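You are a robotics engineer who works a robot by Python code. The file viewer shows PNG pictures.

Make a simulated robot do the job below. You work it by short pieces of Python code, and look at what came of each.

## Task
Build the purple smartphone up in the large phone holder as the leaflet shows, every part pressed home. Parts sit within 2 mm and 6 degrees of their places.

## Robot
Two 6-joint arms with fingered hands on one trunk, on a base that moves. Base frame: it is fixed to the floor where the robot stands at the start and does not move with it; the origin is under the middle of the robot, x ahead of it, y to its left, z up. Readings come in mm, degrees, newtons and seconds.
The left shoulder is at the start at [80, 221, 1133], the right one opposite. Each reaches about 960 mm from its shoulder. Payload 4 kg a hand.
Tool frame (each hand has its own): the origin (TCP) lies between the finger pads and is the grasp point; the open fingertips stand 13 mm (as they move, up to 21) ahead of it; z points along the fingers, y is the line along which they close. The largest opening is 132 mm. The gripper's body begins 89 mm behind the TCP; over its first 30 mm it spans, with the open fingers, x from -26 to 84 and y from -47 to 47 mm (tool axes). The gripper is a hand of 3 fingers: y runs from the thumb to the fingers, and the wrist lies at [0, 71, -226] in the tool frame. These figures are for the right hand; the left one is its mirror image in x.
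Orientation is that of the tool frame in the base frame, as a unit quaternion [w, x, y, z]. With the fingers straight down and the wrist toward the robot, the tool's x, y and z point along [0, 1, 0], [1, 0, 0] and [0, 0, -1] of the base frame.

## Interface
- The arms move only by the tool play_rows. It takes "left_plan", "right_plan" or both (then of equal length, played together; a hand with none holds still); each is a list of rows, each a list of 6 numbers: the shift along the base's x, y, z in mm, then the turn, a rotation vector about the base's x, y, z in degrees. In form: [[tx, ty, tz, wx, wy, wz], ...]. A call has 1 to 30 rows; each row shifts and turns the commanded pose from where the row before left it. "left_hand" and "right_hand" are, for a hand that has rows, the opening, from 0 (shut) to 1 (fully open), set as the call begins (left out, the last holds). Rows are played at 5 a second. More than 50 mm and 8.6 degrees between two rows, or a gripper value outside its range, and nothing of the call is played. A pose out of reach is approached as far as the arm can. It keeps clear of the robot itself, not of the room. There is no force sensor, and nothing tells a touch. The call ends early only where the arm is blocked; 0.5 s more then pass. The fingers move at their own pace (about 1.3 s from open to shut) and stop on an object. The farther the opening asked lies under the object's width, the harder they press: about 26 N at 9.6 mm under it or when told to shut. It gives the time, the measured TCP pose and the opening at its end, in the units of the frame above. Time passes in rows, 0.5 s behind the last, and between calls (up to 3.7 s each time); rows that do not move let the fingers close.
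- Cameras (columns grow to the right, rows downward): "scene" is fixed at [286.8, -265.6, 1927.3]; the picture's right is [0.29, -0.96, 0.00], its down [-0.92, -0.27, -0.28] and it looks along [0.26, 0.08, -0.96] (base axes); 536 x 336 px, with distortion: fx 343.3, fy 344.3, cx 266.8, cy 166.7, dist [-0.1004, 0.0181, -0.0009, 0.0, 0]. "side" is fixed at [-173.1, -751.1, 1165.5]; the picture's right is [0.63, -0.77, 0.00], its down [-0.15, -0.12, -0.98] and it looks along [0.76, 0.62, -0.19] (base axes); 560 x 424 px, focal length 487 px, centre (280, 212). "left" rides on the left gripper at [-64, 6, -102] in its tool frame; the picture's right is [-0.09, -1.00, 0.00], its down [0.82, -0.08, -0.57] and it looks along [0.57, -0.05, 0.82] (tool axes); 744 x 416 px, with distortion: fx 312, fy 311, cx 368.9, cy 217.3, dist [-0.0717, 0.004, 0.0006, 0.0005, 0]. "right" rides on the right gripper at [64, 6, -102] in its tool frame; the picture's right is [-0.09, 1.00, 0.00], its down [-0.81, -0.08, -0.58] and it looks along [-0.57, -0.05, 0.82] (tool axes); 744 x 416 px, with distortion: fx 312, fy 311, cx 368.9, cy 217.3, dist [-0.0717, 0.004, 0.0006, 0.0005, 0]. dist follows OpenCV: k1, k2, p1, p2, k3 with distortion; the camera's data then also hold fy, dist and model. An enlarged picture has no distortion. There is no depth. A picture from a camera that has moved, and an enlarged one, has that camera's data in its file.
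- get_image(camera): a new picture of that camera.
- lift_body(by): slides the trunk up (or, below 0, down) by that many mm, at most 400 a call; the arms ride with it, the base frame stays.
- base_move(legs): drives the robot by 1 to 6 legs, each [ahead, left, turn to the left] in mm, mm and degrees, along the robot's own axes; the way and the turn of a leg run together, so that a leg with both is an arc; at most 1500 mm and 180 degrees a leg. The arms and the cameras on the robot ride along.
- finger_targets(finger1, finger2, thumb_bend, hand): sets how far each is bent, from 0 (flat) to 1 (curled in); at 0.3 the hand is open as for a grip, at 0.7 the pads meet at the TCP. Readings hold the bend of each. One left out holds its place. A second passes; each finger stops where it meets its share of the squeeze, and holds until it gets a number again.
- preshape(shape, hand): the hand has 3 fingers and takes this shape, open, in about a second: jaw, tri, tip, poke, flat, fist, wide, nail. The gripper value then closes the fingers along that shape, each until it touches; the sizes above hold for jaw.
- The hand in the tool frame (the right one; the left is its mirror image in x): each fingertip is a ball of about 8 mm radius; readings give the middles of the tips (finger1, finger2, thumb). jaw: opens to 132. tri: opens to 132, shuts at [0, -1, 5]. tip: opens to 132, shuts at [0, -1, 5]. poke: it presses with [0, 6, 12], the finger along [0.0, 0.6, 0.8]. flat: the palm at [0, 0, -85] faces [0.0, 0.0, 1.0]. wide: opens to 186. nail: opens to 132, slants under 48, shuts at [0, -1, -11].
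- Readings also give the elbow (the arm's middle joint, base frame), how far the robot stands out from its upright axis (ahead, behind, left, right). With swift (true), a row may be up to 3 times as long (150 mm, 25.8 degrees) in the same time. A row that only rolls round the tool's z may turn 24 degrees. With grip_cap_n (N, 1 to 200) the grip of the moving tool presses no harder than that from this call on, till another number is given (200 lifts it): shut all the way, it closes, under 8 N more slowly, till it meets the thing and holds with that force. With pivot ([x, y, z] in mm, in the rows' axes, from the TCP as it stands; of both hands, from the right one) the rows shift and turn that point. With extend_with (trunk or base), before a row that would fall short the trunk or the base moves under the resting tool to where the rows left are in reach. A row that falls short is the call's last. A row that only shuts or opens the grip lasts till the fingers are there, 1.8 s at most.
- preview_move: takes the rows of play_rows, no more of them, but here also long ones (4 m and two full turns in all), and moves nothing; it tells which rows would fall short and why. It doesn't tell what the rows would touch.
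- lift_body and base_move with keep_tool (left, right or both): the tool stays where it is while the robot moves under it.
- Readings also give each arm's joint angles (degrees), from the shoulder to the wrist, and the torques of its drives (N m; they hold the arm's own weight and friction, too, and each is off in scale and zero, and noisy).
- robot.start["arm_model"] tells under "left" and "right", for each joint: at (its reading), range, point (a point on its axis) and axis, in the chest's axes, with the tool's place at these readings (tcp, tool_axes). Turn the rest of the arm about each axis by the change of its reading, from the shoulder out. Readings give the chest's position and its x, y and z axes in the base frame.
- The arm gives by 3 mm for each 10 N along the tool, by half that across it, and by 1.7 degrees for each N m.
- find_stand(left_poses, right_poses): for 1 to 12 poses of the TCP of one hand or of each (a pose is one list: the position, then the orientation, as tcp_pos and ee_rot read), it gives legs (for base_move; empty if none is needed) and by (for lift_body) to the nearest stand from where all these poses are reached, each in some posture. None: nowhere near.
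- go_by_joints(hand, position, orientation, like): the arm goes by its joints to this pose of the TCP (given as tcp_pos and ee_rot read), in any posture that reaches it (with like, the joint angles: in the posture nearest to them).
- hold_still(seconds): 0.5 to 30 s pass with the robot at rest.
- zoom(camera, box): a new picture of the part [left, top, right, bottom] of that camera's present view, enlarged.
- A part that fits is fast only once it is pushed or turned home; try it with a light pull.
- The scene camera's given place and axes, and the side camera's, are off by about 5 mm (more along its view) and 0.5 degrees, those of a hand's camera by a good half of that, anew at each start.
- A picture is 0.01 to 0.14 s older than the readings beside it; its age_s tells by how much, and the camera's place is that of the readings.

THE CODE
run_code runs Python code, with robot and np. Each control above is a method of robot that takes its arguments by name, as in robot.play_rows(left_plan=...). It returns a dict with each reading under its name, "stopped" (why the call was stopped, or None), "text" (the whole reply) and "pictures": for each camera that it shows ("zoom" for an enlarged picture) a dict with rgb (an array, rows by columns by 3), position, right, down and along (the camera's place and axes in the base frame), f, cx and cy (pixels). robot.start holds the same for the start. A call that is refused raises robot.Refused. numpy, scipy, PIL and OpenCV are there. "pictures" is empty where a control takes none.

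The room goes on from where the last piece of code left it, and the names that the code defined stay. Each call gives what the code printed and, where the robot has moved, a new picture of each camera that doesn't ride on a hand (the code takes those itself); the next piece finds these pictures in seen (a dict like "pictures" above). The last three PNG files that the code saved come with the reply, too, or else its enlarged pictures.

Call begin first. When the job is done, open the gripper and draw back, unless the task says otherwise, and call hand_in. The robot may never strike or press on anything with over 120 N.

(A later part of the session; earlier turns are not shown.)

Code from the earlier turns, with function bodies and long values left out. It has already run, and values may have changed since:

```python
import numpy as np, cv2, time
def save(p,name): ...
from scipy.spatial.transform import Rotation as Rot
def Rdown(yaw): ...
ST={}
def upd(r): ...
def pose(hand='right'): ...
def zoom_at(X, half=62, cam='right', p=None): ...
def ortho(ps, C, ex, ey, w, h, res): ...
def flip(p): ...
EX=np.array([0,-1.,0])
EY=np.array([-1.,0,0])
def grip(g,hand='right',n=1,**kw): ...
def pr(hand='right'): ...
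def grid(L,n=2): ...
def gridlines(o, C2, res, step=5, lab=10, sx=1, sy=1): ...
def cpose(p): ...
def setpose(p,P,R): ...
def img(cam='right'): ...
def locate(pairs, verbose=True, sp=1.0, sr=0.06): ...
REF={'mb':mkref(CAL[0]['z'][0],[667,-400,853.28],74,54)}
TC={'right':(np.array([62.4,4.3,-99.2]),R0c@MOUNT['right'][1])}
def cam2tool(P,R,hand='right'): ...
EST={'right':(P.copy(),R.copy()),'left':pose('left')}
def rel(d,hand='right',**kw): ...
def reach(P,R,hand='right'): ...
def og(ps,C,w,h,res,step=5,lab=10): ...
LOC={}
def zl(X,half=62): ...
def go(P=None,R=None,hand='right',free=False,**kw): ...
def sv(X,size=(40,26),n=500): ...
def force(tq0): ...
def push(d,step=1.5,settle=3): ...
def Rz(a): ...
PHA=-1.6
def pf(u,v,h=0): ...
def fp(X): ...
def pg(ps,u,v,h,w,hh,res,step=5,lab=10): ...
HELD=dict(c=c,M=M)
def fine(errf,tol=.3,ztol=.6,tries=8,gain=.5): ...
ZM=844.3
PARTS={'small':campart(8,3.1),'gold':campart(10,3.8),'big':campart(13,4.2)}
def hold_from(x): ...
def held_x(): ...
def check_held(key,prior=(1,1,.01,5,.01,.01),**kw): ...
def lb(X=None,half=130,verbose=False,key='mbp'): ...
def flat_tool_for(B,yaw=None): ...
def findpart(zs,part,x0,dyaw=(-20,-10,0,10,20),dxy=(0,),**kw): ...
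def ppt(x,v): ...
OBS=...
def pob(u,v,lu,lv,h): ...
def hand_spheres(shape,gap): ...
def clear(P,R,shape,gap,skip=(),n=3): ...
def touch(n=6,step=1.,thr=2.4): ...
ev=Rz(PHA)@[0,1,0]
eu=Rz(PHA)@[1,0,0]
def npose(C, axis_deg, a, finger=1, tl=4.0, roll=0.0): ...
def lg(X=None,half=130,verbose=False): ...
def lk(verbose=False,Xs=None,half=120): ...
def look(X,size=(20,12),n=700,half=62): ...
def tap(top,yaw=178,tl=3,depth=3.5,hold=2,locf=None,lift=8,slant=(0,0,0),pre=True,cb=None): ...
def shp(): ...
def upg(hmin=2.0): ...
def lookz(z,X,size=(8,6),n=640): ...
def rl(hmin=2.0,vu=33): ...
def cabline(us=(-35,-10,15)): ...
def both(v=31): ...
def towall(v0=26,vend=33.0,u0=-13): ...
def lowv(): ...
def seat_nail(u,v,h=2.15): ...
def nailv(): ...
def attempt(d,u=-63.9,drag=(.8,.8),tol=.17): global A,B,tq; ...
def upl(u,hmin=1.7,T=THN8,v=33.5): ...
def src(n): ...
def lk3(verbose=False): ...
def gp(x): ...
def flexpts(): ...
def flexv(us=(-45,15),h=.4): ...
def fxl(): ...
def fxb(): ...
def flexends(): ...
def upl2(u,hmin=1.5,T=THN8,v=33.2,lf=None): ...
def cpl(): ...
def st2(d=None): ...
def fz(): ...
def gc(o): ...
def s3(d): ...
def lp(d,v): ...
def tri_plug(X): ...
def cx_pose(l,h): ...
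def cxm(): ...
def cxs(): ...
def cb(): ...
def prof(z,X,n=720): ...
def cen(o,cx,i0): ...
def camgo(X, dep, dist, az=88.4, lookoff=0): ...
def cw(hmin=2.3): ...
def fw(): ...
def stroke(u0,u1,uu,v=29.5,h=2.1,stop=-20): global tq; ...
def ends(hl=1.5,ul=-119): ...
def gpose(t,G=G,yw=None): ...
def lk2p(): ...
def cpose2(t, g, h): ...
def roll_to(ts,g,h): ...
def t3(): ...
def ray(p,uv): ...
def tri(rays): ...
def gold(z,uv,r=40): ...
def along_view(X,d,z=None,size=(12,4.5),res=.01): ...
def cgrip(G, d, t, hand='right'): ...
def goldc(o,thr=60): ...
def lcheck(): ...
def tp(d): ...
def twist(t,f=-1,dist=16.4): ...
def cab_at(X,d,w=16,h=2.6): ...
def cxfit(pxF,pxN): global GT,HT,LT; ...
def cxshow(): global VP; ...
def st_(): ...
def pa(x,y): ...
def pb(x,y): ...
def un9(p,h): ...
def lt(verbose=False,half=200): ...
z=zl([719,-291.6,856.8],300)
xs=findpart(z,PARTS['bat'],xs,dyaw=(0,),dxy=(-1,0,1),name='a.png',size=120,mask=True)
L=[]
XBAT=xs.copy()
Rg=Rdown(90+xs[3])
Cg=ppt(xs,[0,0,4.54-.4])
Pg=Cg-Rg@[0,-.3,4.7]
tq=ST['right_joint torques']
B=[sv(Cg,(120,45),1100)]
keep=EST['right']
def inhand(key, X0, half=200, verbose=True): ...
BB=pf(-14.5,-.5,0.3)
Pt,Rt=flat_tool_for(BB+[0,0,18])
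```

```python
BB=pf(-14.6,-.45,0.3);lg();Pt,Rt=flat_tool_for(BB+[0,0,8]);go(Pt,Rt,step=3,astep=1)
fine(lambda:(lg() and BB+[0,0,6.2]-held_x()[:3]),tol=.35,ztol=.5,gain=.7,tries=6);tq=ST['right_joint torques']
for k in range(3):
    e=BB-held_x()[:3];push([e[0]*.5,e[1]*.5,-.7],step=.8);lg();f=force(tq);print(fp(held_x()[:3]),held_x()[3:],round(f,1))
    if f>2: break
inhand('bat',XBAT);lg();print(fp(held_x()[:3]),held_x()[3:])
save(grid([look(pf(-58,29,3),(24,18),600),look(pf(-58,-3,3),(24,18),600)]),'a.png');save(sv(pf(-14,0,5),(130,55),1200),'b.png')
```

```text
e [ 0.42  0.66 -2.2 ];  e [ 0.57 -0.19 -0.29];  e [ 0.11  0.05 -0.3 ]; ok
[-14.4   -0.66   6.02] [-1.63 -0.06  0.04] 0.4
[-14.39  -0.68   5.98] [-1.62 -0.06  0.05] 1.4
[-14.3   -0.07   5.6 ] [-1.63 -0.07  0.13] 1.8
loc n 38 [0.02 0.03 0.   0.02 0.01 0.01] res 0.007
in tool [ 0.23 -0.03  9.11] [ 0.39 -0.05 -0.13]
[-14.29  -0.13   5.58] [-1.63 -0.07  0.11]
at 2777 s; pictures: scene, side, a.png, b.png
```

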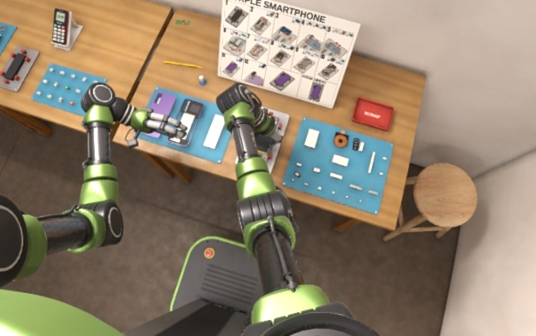

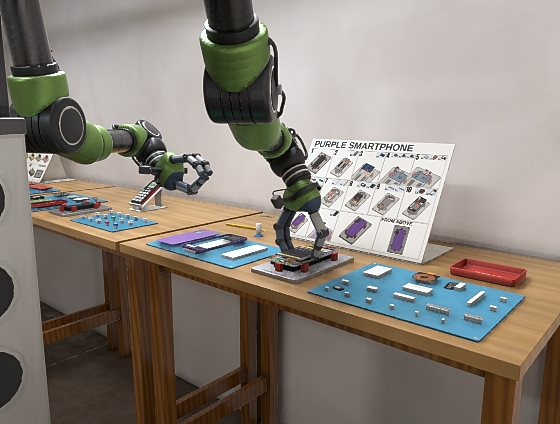

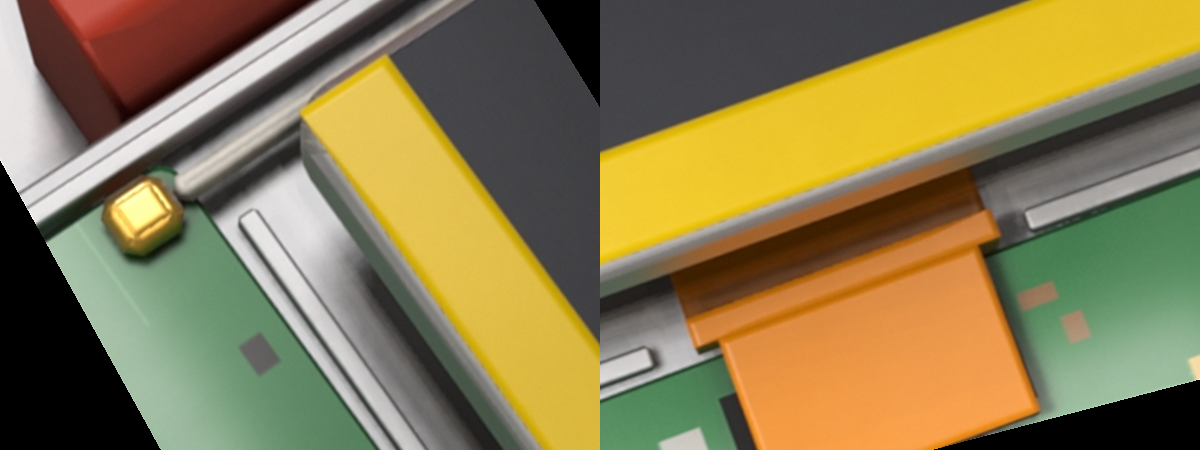

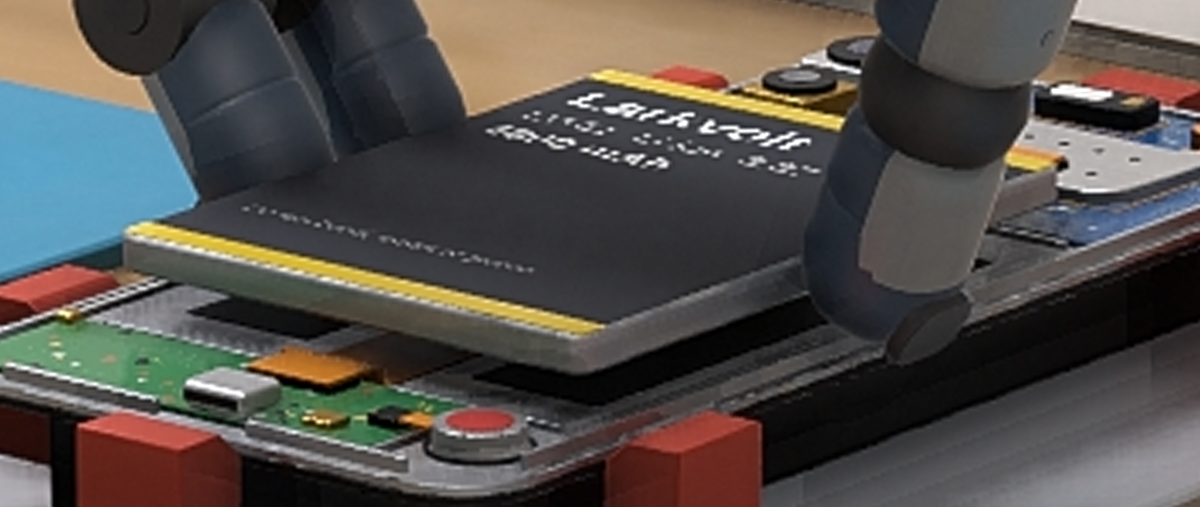

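```python
push(list(-eu*.35-ev*.3+[0,0,1.0]),step=1.2);lg();print(fp(held_x()[:3]),force(tq))
grip(.53,n=3);pr();push([0,0,12],step=3,settle=0);rel([0,0,10],step=5,right_hand=.7);lg()
def batpose(x0,verbose=True):
    # the battery's pose from its print, in the frame of the present localisation
    P,R=EST['right'];HELD.update(c=R.T@(x0[:3]-P),M=R.T@Rz(x0[3]));inhand('bat',XBAT,verbose=verbose);x=held_x();print('battery',fp(x[:3]),x[3:]-[PHA,0,0]);return x
xb=batpose(np.r_[BB,PHA]);lg()
save(pg(zl(pf(-15,0,4.8),372),-15,0,4.8,100,130,.11,5,10),'a.png');save(sv(pf(-14,0,3),(130,55),1200),'b.png')
```

```text
[-14.69  -0.56   5.87] 2.7774313749366226
[658.2, -136.7, 880.2] 69.7 jaw [0.49, 0.49, 0.49] [[11.8, 42.6, 6.2], [-11.9, 43.2, 5.4], [0.3, -43.8, 4.7]]
loc n 38 [ 0.19  0.64  0.31 -0.02 -0.01  0.25] res 0.009
in tool [-0.15 -0.41 36.78] [0.45 0.08 0.06]
battery [-14.81  -1.32  -0.02] [-0.25  0.01  0.02]
at 2782 s; pictures: scene, side, a.png, b.png
```

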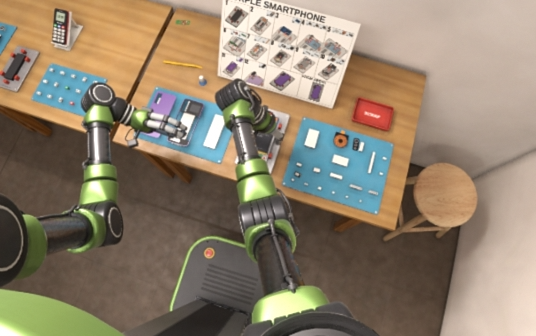

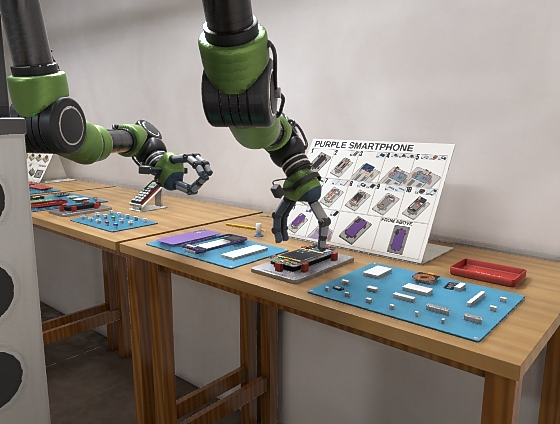

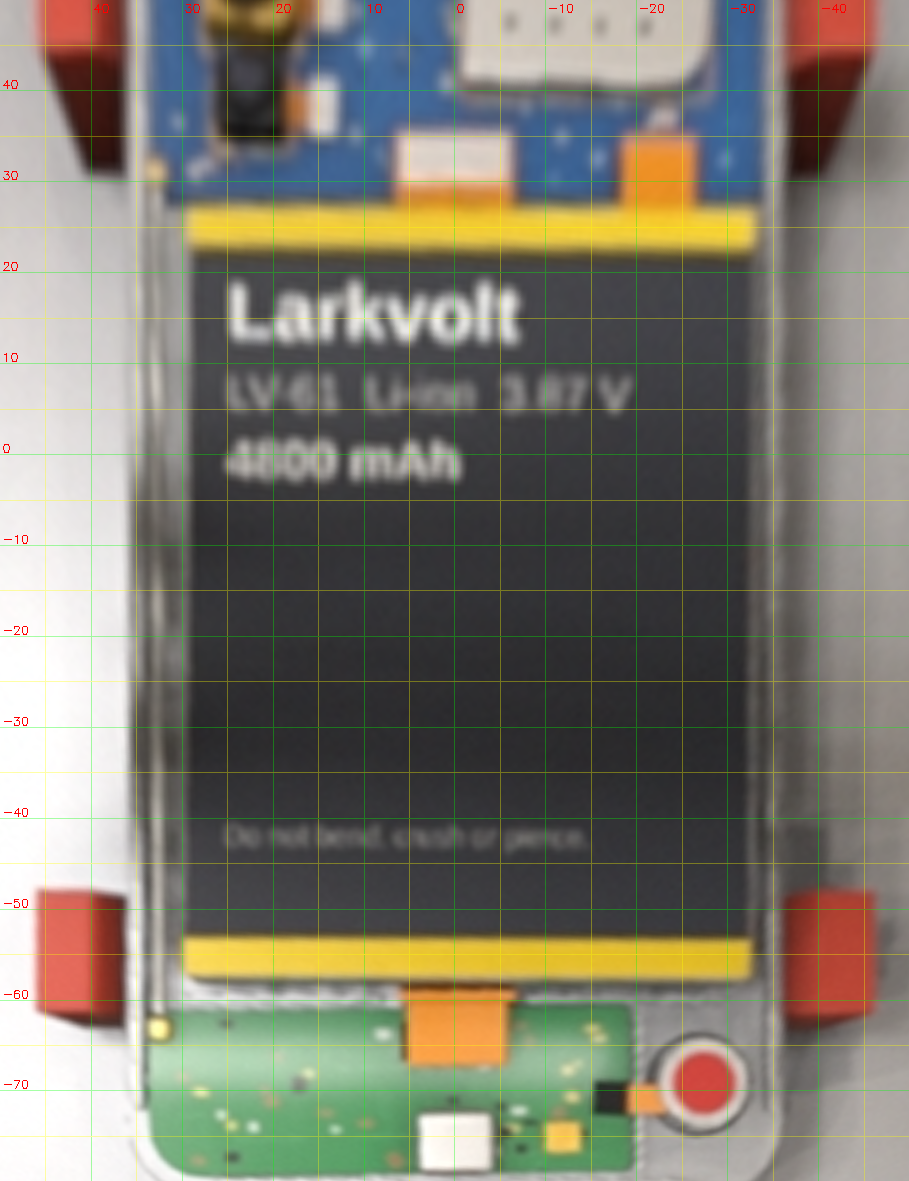

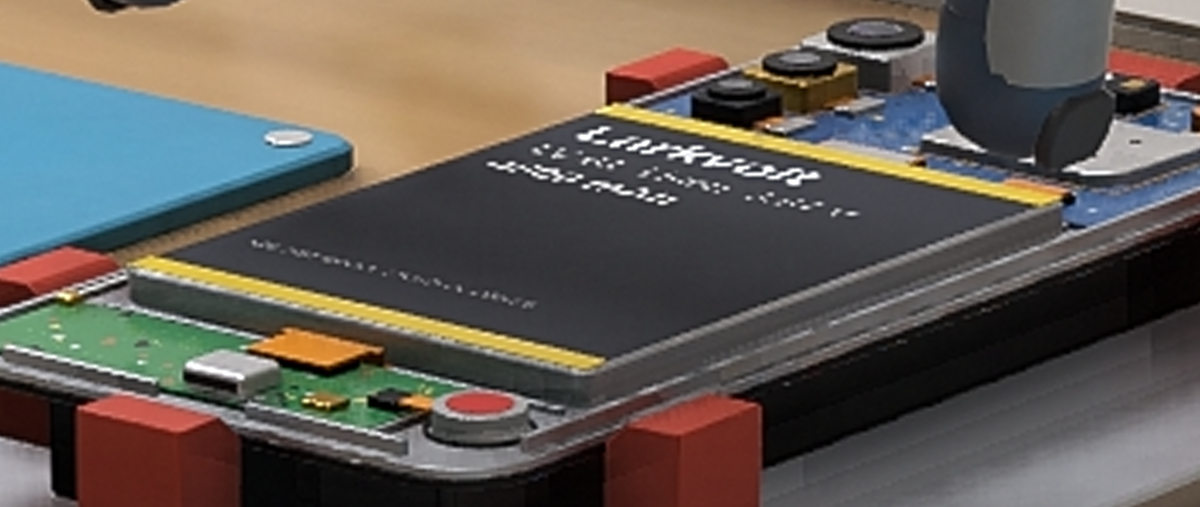

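```python
OBS['bat']=pob(-14.6,0,86,63.2,4.6)
top=pf(-14.6,-1,4.55);grip(.08,grip_cap_n=200)
tap(top,90,6,depth=4.5,hold=4,locf=lg,lift=22,slant=ev*.2);grip(.6);go(pf(-15,0,32),Rdown(88.4),step=8);lg();xb=batpose(xb);lg()
save(pg(zl(pf(-15,0,4.8),372),-15,0,4.6,100,130,.11,5,10),'a.png')
```

```text
tap F 7.1
loc n 38 [-0.48 -1.4  -0.13  0.02 -0.01 -0.  ] res 0.008
in tool [-0.11  0.37 32.24] [0.04 0.16 0.09]
battery [-14.39   0.04   0.09] [-0.25  0.01 -0.02]
at 2794 s; pictures: scene, side, a.png
```

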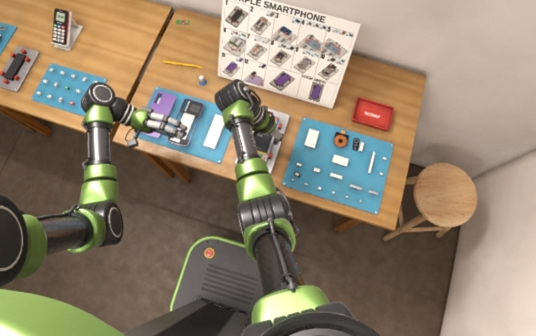

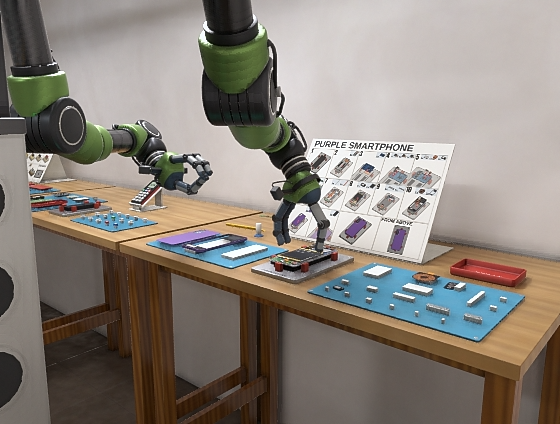

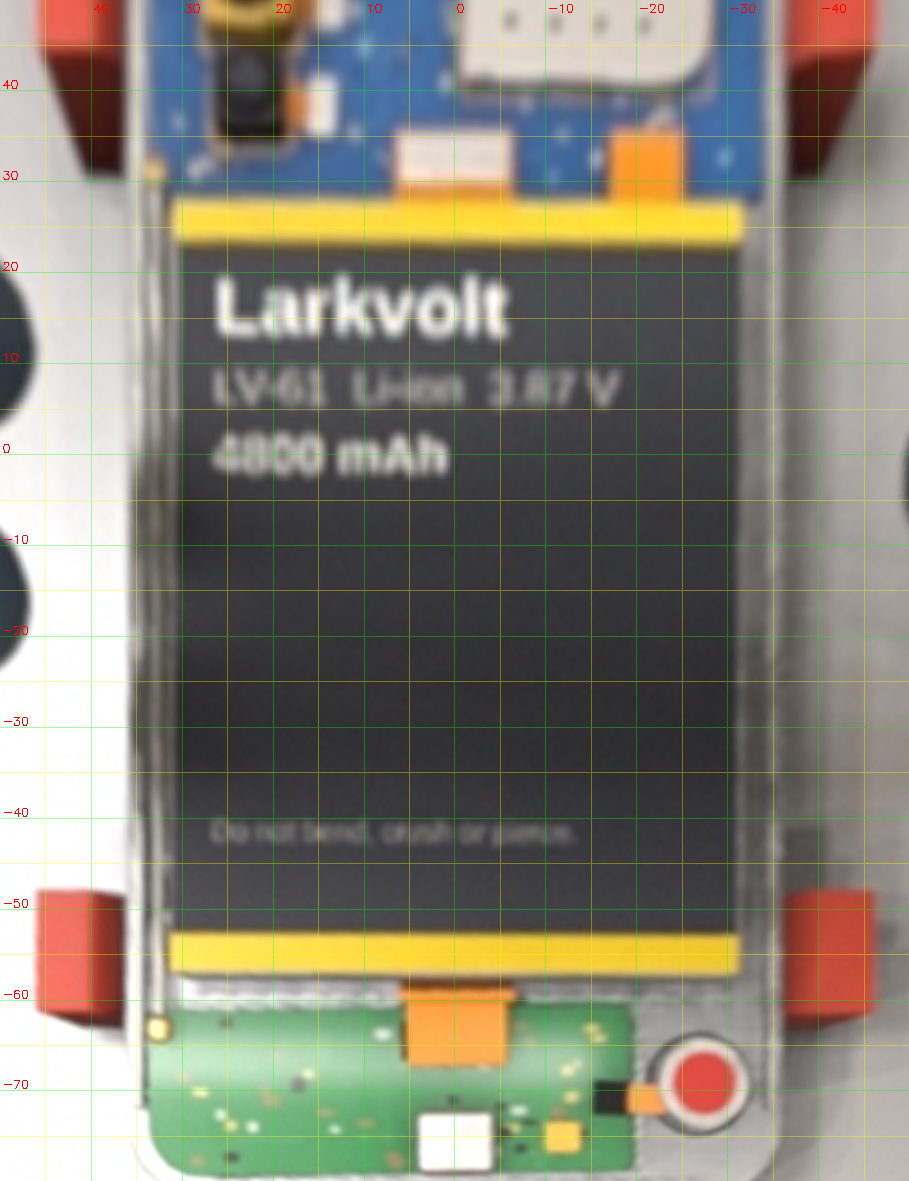

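```python
XB2=xb.copy()
def lB(verbose=False,half=200):
    # localise on the seated battery's print
    P,R=EST['right'];p=img();P0,R0=cpose(p);t,Rt=TC['right'];R=R0@Rt.T;Q=Rz(XBAT[3]-XB2[3]);Pv=XBAT[:3]+Q@(P-XB2[:3]);Rv=Q@R;Pc,Rc=Pv+Rv@t,Rv@Rt
    z=setpose(zoom_at(REF['bat']['C'],half=half,p=setpose(p,Pc,Rc)),Pc,Rc);Pc,Rc=locate([(REF['bat'],z)],verbose);Pc=XB2[:3]+Q.T@(Pc-XBAT[:3]);Rc=Q.T@Rc
    LOC.update(p=p,cam=(Pc,Rc));EST['right']=cam2tool(Pc,Rc);return EST['right']
print(fp(lB(True)[0]))
OBS.pop('flex',None);OBS['cx_l']=pob(-62.8,33.2,2.8,2.8,2.4);OBS['cx_u']=pob(33.5,33.8,2.8,2.8,2.4);OBS['tab']=pob(33,-21.3,9,8,2.6);OBS['usb']=pob(-76,0,7.2,9,4.2)
print(reach([600,-280,880],Rdown(88))[0]);go([640,-200,915],step=15,settle=0);go([600,-280,880],Rdown(88),step=12);r_=lk(True);print(EST['right'][0],pose()[0])
z=zl([586,-278,847.3],70);save(og([z],[586,-278,847.3],32,28,.035,1,5),'a.png');save(flip(LOC['p']),'b.png');save(sv([586,-278,847],(60,30),1000),'c.png')
```

```text
loc n 38 [-0.03 -0.09  0.03  0.05 -0.01 -0.03] res 0.01
[-14.6   -0.37  32.35]
13.904094528781627
loc_edges [ 0.92 -0.67  0.04 -0.01  0.02  0.01] (100, 190, 0.069)
[ 601.18 -280.77  879.86] [ 601.  -280.3  879.5]
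at 2798 s; pictures: scene, side, a.png, b.png, c.png
```

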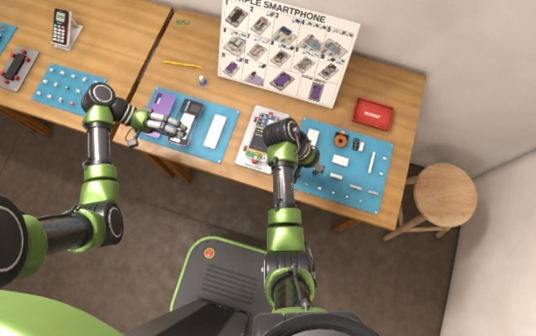

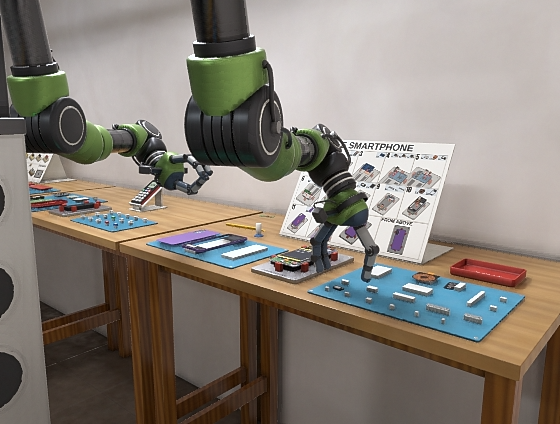

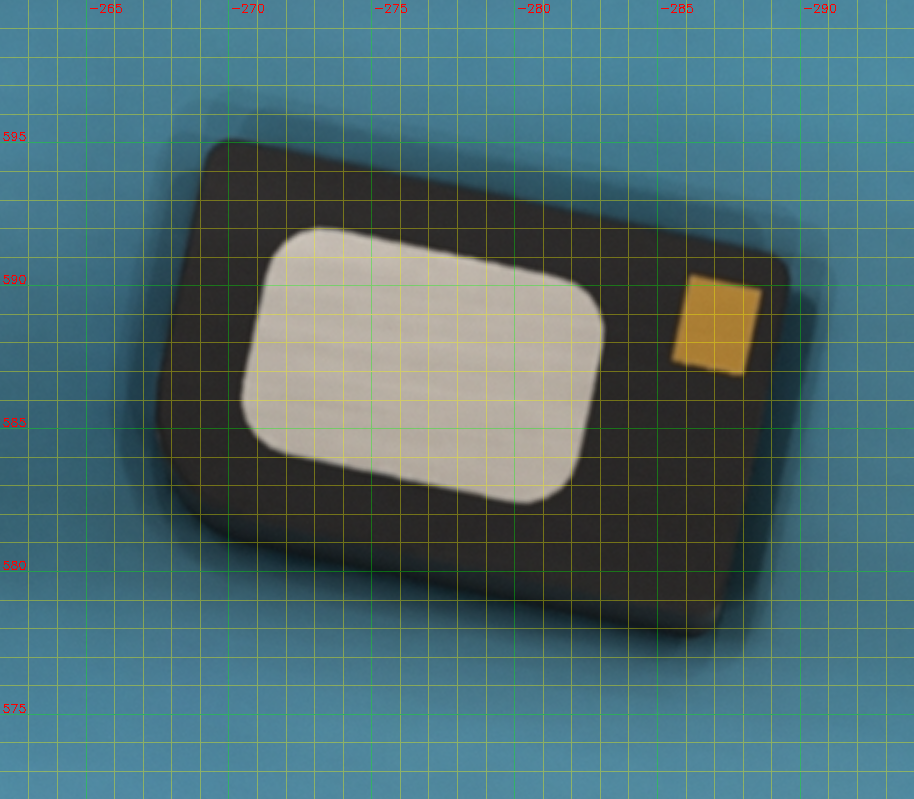

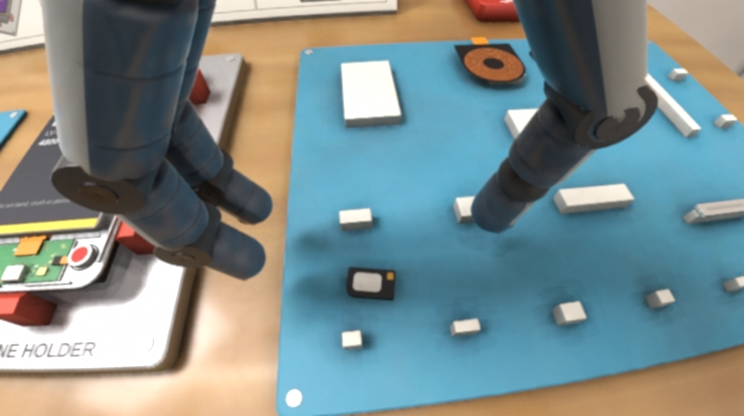

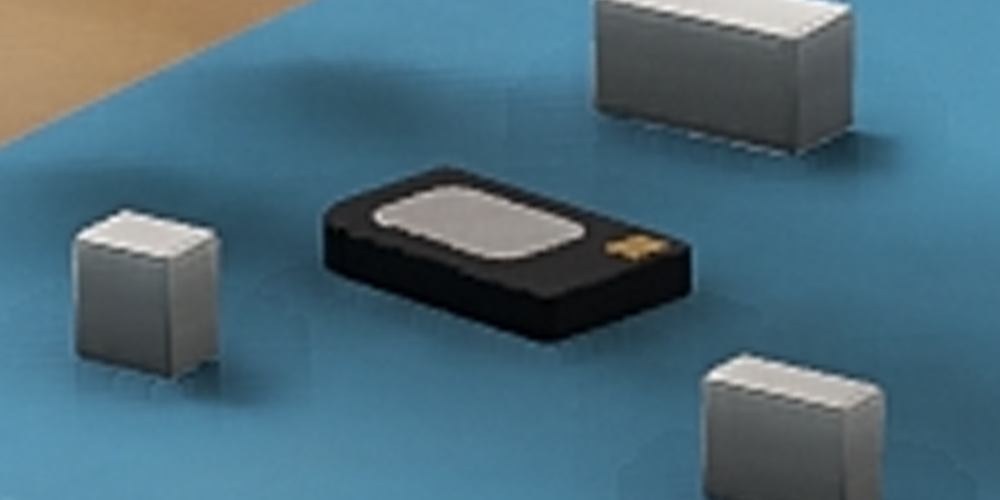

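```python
PARTS['spk']=dict(h=3.,boxes=[(0,0,12.6,20.9,0,3.,3.5,'fnlr'),(0,1.5,7.95,11.8,3.05,3.05,2.,'fnlr'),(3.5,-8.28,3.0,2.55,3.05,3.05,.3,'fnlr')])
xs=findpart(z,PARTS['spk'],[586.9,-278.3,ZM,-12],dyaw=(0,),dxy=(0,),name='a.png',size=34,mask=False)
BS=pf(-71.15,20.65,1.0)
def spk_pose(C,yaw,axis,a,f,tl,roll,du=0.):
    return npose(np.array(C)+Rz(yaw)@[du,0,0]+[0,0,1.9],yaw+axis,a,f,tl,roll)
for axis,w in ((90,20.9),(180,12.6)):
  for f in (-1,1):
    for a in (12,25):
      for tl,roll in ((4,3),(4,9)):
        P,R=spk_pose(xs[:3],xs[3],axis,a,f,tl,roll);P2,R2=spk_pose(BS,PHA,axis,a,f,tl,roll);gp_=w-10
        print(axis,f,a,roll,'pick',round(reach(P,R)[0]),clear(P,R,'nail',gp_+7,skip=('spk',),n=1),'seat',round(reach(P2,R2)[0]),clear(P2,R2,'nail',gp_,skip=('spk','gb','floor'),n=1),clear(P2,R2,'nail',gp_+4,skip=('spk','gb','floor'),n=2))
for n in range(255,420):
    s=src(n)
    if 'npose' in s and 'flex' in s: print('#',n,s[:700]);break
```

```text
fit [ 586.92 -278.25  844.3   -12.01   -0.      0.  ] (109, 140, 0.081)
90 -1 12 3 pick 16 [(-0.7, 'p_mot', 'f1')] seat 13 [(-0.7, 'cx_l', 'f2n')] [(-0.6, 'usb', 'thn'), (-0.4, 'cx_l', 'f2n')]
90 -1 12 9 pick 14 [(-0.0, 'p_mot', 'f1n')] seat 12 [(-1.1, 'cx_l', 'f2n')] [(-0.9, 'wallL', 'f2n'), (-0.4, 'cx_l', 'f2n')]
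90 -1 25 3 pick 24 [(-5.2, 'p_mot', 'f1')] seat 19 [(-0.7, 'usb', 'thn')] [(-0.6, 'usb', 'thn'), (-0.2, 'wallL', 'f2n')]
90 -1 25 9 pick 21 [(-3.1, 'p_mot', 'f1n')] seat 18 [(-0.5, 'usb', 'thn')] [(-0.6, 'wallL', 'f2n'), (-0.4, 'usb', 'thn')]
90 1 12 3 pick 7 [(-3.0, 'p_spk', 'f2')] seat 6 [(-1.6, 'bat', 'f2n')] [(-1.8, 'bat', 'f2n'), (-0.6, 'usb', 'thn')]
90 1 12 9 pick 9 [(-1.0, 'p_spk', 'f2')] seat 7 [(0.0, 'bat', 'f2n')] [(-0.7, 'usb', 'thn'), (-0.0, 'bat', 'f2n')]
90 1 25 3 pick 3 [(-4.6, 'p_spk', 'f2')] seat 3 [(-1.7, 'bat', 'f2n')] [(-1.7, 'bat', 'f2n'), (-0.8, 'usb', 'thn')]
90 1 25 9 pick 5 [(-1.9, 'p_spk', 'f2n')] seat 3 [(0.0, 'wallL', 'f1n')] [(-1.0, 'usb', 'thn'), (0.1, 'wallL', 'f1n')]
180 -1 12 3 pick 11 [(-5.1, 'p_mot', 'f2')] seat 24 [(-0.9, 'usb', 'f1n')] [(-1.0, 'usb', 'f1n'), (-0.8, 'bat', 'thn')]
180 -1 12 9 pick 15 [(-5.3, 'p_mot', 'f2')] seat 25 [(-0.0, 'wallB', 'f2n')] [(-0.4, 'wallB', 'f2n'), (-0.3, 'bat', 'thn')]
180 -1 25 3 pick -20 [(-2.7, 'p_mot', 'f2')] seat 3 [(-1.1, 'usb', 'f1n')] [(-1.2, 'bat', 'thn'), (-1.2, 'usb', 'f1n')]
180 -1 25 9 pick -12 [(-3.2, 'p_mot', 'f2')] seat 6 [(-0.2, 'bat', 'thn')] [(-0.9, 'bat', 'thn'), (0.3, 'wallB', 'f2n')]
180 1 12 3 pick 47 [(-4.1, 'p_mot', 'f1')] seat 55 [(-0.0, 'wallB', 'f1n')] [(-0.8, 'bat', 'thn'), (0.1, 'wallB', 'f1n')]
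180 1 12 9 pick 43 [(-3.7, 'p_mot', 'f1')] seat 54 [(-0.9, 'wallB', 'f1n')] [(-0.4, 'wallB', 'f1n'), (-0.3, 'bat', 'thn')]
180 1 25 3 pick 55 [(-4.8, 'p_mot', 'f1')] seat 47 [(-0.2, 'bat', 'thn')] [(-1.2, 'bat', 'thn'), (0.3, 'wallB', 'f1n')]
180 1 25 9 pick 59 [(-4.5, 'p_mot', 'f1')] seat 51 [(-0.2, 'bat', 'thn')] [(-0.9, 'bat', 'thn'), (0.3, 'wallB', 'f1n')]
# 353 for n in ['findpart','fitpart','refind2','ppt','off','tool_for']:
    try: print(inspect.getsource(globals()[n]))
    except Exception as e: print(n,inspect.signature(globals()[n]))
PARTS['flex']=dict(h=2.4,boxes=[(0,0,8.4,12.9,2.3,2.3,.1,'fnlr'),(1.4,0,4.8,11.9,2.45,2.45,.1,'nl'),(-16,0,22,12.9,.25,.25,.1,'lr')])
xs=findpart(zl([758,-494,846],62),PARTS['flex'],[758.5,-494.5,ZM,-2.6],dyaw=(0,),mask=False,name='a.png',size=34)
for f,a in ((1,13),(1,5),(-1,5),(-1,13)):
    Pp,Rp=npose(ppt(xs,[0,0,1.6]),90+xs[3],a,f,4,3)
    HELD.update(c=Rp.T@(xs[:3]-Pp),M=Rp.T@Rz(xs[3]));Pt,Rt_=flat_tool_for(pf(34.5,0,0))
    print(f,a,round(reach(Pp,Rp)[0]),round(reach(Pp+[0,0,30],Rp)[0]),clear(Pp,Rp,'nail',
at 2798 s; pictures: a.png
```

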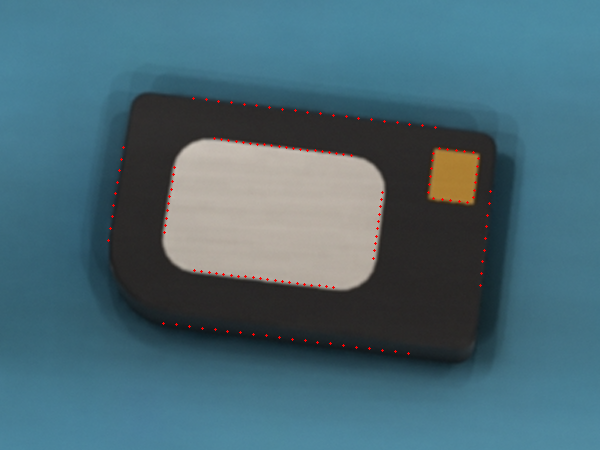

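```python
def spk_pose(C,yaw,a,tl,roll,du=0.,hz=2.1):
    return npose(np.array(C)+Rz(yaw)@[du,0,0]+[0,0,hz],yaw+90,a,-1,tl,roll)
for a in (6,9,12):
  for roll in (3,6):
    for du in (-1.5,0):
        P,R=spk_pose(xs[:3],xs[3],a,4.5,roll,du);P2,R2=spk_pose(BS+[0,0,1.2],PHA,a,4.5,roll,du)
        S,nm=hand_spheres('nail',12);W=(P+S[:,:3]@R.T-xs[:3])@Rz(xs[3]);nm=np.array(nm);k1=np.where(nm=='f2n')[0];k2=np.where(nm=='thn')[0]
        print(a,roll,du,'pick',clear(P,R,'nail',17.5,skip=('spk',),n=1),'seat',clear(P2,R2,'nail',12,skip=('spk',),n=1),clear(P2,R2,'nail',16,skip=('spk',),n=1),W[k1[W[k1,1].argmin()]].round(1),W[k2[W[k2,1].argmax()]].round(1))
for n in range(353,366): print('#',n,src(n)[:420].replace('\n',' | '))
```

```text
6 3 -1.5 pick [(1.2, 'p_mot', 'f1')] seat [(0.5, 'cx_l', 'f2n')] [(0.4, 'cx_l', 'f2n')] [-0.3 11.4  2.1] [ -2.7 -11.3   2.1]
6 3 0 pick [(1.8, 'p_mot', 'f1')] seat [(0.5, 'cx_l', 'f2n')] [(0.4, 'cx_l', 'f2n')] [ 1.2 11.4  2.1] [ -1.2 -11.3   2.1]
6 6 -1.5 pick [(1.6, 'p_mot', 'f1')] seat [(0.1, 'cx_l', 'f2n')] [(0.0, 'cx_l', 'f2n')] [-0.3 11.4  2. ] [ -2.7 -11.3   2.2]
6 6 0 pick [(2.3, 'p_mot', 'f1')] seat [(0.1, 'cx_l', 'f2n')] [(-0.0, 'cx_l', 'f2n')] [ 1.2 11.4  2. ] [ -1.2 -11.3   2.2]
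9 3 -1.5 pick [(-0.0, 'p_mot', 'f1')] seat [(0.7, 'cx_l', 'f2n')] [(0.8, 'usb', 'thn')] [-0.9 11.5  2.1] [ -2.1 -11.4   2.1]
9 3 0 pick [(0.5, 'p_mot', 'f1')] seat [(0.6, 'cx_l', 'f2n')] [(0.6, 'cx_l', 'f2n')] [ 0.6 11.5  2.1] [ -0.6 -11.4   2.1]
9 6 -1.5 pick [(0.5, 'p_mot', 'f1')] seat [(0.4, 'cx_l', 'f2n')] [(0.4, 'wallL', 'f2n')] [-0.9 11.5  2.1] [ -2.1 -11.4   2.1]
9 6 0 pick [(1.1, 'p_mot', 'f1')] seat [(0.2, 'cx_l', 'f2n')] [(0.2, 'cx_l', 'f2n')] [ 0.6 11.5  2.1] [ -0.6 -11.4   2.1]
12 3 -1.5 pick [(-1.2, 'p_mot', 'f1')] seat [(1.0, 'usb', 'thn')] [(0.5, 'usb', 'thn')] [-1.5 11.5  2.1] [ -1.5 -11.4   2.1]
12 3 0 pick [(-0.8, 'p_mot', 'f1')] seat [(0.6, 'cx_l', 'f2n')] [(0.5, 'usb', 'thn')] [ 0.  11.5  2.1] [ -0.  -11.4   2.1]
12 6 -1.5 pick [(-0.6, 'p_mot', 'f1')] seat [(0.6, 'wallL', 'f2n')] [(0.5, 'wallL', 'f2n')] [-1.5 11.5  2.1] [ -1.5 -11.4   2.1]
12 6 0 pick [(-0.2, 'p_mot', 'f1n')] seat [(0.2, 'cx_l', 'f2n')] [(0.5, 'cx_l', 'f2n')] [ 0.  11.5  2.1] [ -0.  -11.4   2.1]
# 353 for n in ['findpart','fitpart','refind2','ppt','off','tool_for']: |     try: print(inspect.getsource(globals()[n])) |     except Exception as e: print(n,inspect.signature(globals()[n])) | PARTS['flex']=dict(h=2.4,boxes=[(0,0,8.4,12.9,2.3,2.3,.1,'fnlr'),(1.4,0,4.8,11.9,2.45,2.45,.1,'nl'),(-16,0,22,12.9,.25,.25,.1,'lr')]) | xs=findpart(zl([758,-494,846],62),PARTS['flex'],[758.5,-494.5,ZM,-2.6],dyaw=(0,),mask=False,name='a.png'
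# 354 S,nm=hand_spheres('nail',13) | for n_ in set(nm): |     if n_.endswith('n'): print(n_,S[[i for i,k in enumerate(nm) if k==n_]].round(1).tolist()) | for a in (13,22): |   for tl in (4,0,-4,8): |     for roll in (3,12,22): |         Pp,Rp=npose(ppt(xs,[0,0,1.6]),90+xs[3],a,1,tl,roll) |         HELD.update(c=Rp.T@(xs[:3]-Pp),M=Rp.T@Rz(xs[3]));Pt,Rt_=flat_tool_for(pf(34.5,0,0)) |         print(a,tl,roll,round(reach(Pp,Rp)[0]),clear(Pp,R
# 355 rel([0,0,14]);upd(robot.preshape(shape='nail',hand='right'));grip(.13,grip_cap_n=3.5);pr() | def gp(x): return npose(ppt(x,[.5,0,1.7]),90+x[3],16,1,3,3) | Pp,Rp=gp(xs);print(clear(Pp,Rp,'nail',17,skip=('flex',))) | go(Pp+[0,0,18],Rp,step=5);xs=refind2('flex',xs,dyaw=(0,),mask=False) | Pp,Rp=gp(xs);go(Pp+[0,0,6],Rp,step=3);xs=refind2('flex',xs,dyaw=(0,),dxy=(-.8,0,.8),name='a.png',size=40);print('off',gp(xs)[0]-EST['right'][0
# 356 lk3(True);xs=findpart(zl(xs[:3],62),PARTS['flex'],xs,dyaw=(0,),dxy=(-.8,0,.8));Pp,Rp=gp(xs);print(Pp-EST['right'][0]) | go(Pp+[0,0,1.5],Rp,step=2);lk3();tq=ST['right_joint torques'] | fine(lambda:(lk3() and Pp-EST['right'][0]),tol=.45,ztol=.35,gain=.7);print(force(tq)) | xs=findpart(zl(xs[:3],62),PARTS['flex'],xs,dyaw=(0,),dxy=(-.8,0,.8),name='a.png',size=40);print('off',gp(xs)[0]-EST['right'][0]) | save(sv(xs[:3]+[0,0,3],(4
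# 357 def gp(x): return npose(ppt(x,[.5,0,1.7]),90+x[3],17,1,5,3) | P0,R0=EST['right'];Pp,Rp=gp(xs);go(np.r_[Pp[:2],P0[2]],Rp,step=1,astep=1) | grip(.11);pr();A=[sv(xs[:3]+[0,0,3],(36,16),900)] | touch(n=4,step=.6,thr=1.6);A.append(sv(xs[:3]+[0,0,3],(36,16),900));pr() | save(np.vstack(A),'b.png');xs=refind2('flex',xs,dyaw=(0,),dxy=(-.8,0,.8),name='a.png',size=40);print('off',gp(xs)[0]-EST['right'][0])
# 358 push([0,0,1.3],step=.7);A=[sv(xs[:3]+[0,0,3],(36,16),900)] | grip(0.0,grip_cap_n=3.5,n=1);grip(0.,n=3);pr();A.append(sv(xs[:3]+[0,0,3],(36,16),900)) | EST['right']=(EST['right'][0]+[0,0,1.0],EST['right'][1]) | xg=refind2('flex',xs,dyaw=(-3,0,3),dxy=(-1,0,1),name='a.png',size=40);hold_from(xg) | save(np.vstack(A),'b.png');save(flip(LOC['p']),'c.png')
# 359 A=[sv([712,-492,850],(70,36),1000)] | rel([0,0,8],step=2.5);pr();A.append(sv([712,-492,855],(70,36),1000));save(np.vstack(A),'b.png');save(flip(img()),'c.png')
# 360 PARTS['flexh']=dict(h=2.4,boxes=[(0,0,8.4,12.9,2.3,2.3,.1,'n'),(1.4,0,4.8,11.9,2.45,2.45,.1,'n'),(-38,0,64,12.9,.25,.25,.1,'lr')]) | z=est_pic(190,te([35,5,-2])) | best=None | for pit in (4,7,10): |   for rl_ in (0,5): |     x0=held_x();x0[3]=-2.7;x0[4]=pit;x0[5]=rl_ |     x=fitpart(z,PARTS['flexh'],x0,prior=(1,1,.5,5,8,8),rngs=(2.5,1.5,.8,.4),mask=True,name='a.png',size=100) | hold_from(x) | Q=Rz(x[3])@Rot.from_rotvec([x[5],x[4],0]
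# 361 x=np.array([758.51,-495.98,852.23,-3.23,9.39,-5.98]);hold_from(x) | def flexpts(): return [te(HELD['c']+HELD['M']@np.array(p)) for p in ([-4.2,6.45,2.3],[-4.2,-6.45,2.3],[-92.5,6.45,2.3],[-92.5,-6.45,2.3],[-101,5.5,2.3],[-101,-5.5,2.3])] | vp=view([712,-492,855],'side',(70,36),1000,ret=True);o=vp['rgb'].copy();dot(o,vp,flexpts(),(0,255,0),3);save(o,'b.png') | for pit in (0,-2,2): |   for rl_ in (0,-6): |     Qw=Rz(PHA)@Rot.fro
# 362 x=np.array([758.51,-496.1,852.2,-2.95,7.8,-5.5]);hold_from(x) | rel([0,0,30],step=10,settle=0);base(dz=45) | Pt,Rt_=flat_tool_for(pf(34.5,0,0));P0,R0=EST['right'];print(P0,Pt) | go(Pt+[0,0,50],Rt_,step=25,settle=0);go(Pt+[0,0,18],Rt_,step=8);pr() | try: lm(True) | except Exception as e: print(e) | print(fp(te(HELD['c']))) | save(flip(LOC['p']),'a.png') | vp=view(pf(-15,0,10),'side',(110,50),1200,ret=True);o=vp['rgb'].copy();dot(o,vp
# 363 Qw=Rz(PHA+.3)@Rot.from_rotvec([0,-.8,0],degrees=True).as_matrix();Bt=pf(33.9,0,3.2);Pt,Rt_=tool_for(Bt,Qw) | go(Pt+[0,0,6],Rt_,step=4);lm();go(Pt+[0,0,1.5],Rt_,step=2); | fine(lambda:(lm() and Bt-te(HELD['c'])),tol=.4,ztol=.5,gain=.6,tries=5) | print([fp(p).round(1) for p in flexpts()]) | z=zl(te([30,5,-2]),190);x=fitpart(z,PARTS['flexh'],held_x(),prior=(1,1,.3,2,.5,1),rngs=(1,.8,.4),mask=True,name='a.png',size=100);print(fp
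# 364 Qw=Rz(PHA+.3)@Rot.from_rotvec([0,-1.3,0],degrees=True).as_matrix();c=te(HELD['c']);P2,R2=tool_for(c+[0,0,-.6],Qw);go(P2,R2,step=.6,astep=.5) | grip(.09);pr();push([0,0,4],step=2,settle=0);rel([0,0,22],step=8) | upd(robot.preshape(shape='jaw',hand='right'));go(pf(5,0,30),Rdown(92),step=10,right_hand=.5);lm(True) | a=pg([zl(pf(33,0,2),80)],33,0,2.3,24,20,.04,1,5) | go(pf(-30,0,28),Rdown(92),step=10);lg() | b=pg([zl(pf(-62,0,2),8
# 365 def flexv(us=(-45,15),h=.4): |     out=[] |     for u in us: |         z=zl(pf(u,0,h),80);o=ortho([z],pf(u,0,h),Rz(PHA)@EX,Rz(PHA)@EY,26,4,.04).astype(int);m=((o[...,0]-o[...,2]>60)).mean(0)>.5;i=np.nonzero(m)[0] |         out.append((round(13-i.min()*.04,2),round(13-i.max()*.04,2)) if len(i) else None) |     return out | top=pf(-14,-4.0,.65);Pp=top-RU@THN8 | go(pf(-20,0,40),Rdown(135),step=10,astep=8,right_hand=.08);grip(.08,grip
at 2798 s; pictures: none, as the robot has not moved
```

```python
def gp(x): return spk_pose(x[:3],x[3],9,4.5,4,-.2,hz=1.9)
upd(robot.preshape(shape='nail',hand='right'));grip(.135,grip_cap_n=3.5);pr()
Pp,Rp=gp(xs);go(Pp+[0,0,18],Rp,step=5);lk();xs=findpart(zl(xs[:3],62),PARTS['spk'],xs,dyaw=(0,),dxy=(-1,0,1),mask=True)
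Pp,Rp=gp(xs);go(Pp+[0,0,6],Rp,step=3);lk(True);xs=findpart(zl(xs[:3],62),PARTS['spk'],xs,dyaw=(0,),dxy=(-.8,0,.8));Pp,Rp=gp(xs)
fine(lambda:(lk() and Pp+[0,0,1.5]-EST['right'][0]),tol=.45,ztol=.5,gain=.7,tries=5);A=[sv(xs[:3]+[0,0,3],(48,20),900)]
touch(n=6,step=.6,thr=1.6);lk();xs=findpart(zl(xs[:3],62),PARTS['spk'],xs,dyaw=(0,),dxy=(-.8,0,.8),name='a.png',size=44);print('off',gp(xs)[0]-EST['right'][0]);A.append(sv(xs[:3]+[0,0,3],(48,20),900));pr()
save(np.vstack(A),'b.png')
```

```text
[600.9, -280.4, 879.5] 17.4 nail [0.71, 0.71, 0.5] [[12.6, 16.4, -10.9], [-12.0, 15.7, -11.3], [-0.2, -18.2, -12.2]]
fit [ 588.12 -278.88  844.3   -12.03   -0.      0.  ] (106, 135, 0.027)
loc_edges [-0.51  0.46 -0.1  -0.01  0.02  0.01] (103, 190, 0.045)
fit [ 588.01 -278.58  844.3   -11.95   -0.      0.  ] (99, 130, 0.035)
  e [ 0.6   0.87 -3.94];  e [ 0.19 -0.12 -0.94];  e [ 0.13 -0.01 -0.57];  e [ 0.71 -0.53 -0.14];  e [ 0.31 -0.03 -0.22]; ok
[(845.6, 846.5, 0.0), (845.0, 844.3, -0.3), (844.4, 844.7, -0.4), (843.8, 844.2, -0.4), (843.2, 842.9, -0.7), (842.6, 842.5, 0.7)]
fit [ 587.12 -279.05  844.3   -12.04   -0.      0.  ] (88, 117, 0.04)
off [-0.64 -0.61  2.03]
[580.9, -277.5, 842.5] 17.8 nail [0.71, 0.7, 0.5] [[12.6, 16.4, -10.9], [-11.8, 17.0, -11.7], [-0.2, -18.2, -12.2]]
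at 2815 s; pictures: scene, side, a.png, b.png
```

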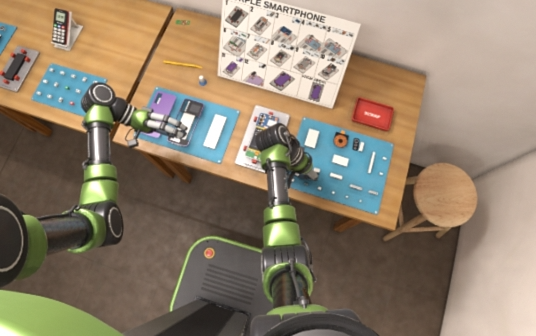

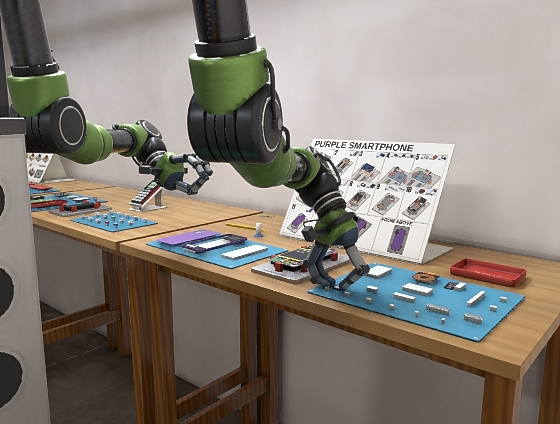

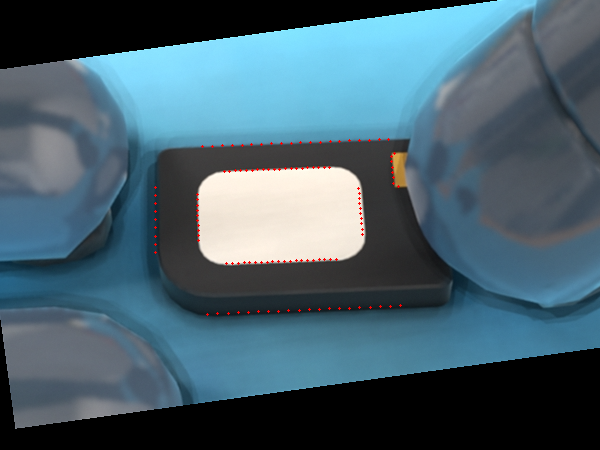

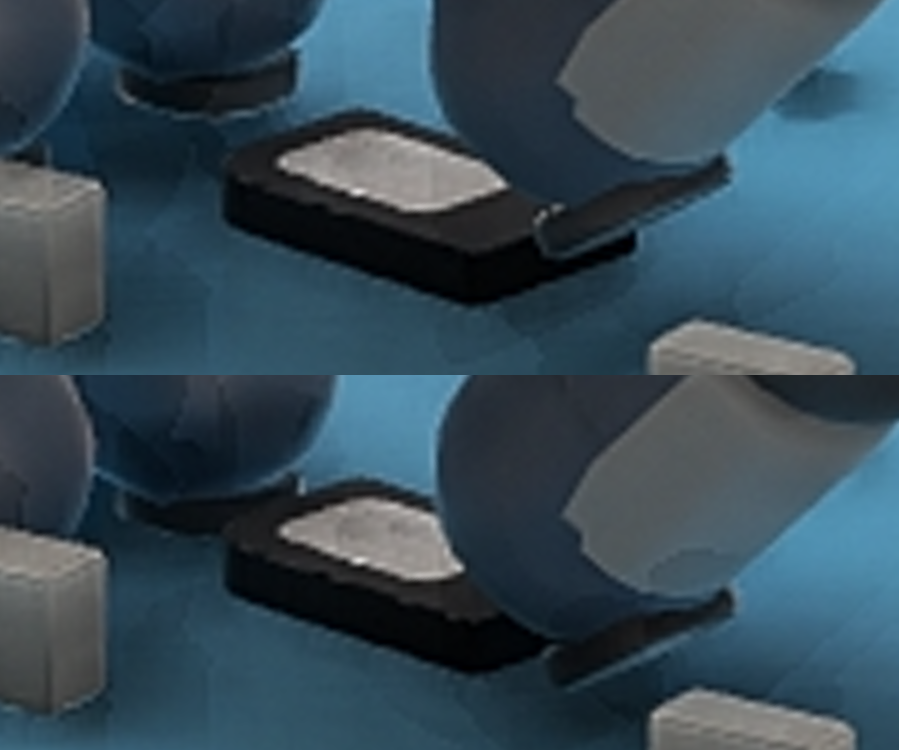

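```python
push([-.5,-.5,1.3],step=.7);lk();xs=findpart(zl(xs[:3],62),PARTS['spk'],xs,dyaw=(0,),dxy=(0,));print('off',gp(xs)[0]-EST['right'][0])
grip(0.0,grip_cap_n=3.5,n=1);grip(0.,n=3);pr();lk();B=[sv(xs[:3]+[0,0,3],(48,20),900)]
xg=findpart(zl(xs[:3],62),PARTS['spk'],xs,dyaw=(-4,0,4),dxy=(-1,0,1),name='',size=40);A=[LOC['fitimg']];hold_from(xg)
rel([0,0,8],step=2.5);pr();x=check_held('spk',prior=(1,1,.5,5,8,8),name='',size=40,rngs=(.8,.5,.3));A.append(LOC['fitimg']);B.append(sv(xs[:3]+[0,0,10],(48,20),900))
save(grid(A),'a.png');save(np.vstack(B),'b.png')
```

```text
fit [ 586.9  -278.85  844.3   -11.9    -0.     -0.  ] (84, 119, 0.05)
off [ 0.12 -0.25  0.82]
[580.3, -276.6, 843.4] 11.5 nail [0.71, 0.72, 0.54] [[11.4, 15.0, -9.8], [-11.9, 13.8, -11.2], [0.2, -13.2, -11.7]]
fit [ 587.83 -278.49  844.3   -10.79   -0.     -0.  ] (69, 88, 0.033)
in tool [-6.37 -0.91 -1.01]
[580.2, -276.9, 851.9] 10.7 nail [0.72, 0.72, 0.54] [[12.0, 13.3, -11.0], [-11.9, 13.8, -11.2], [0.2, -13.2, -11.7]]
fit [ 587.82 -278.52  852.34  -11.07   -0.63   -0.8 ] (69, 88, 0.02)
in tool [-6.36 -0.95 -1.06]
at 2819 s; pictures: scene, side, a.png, b.png
```

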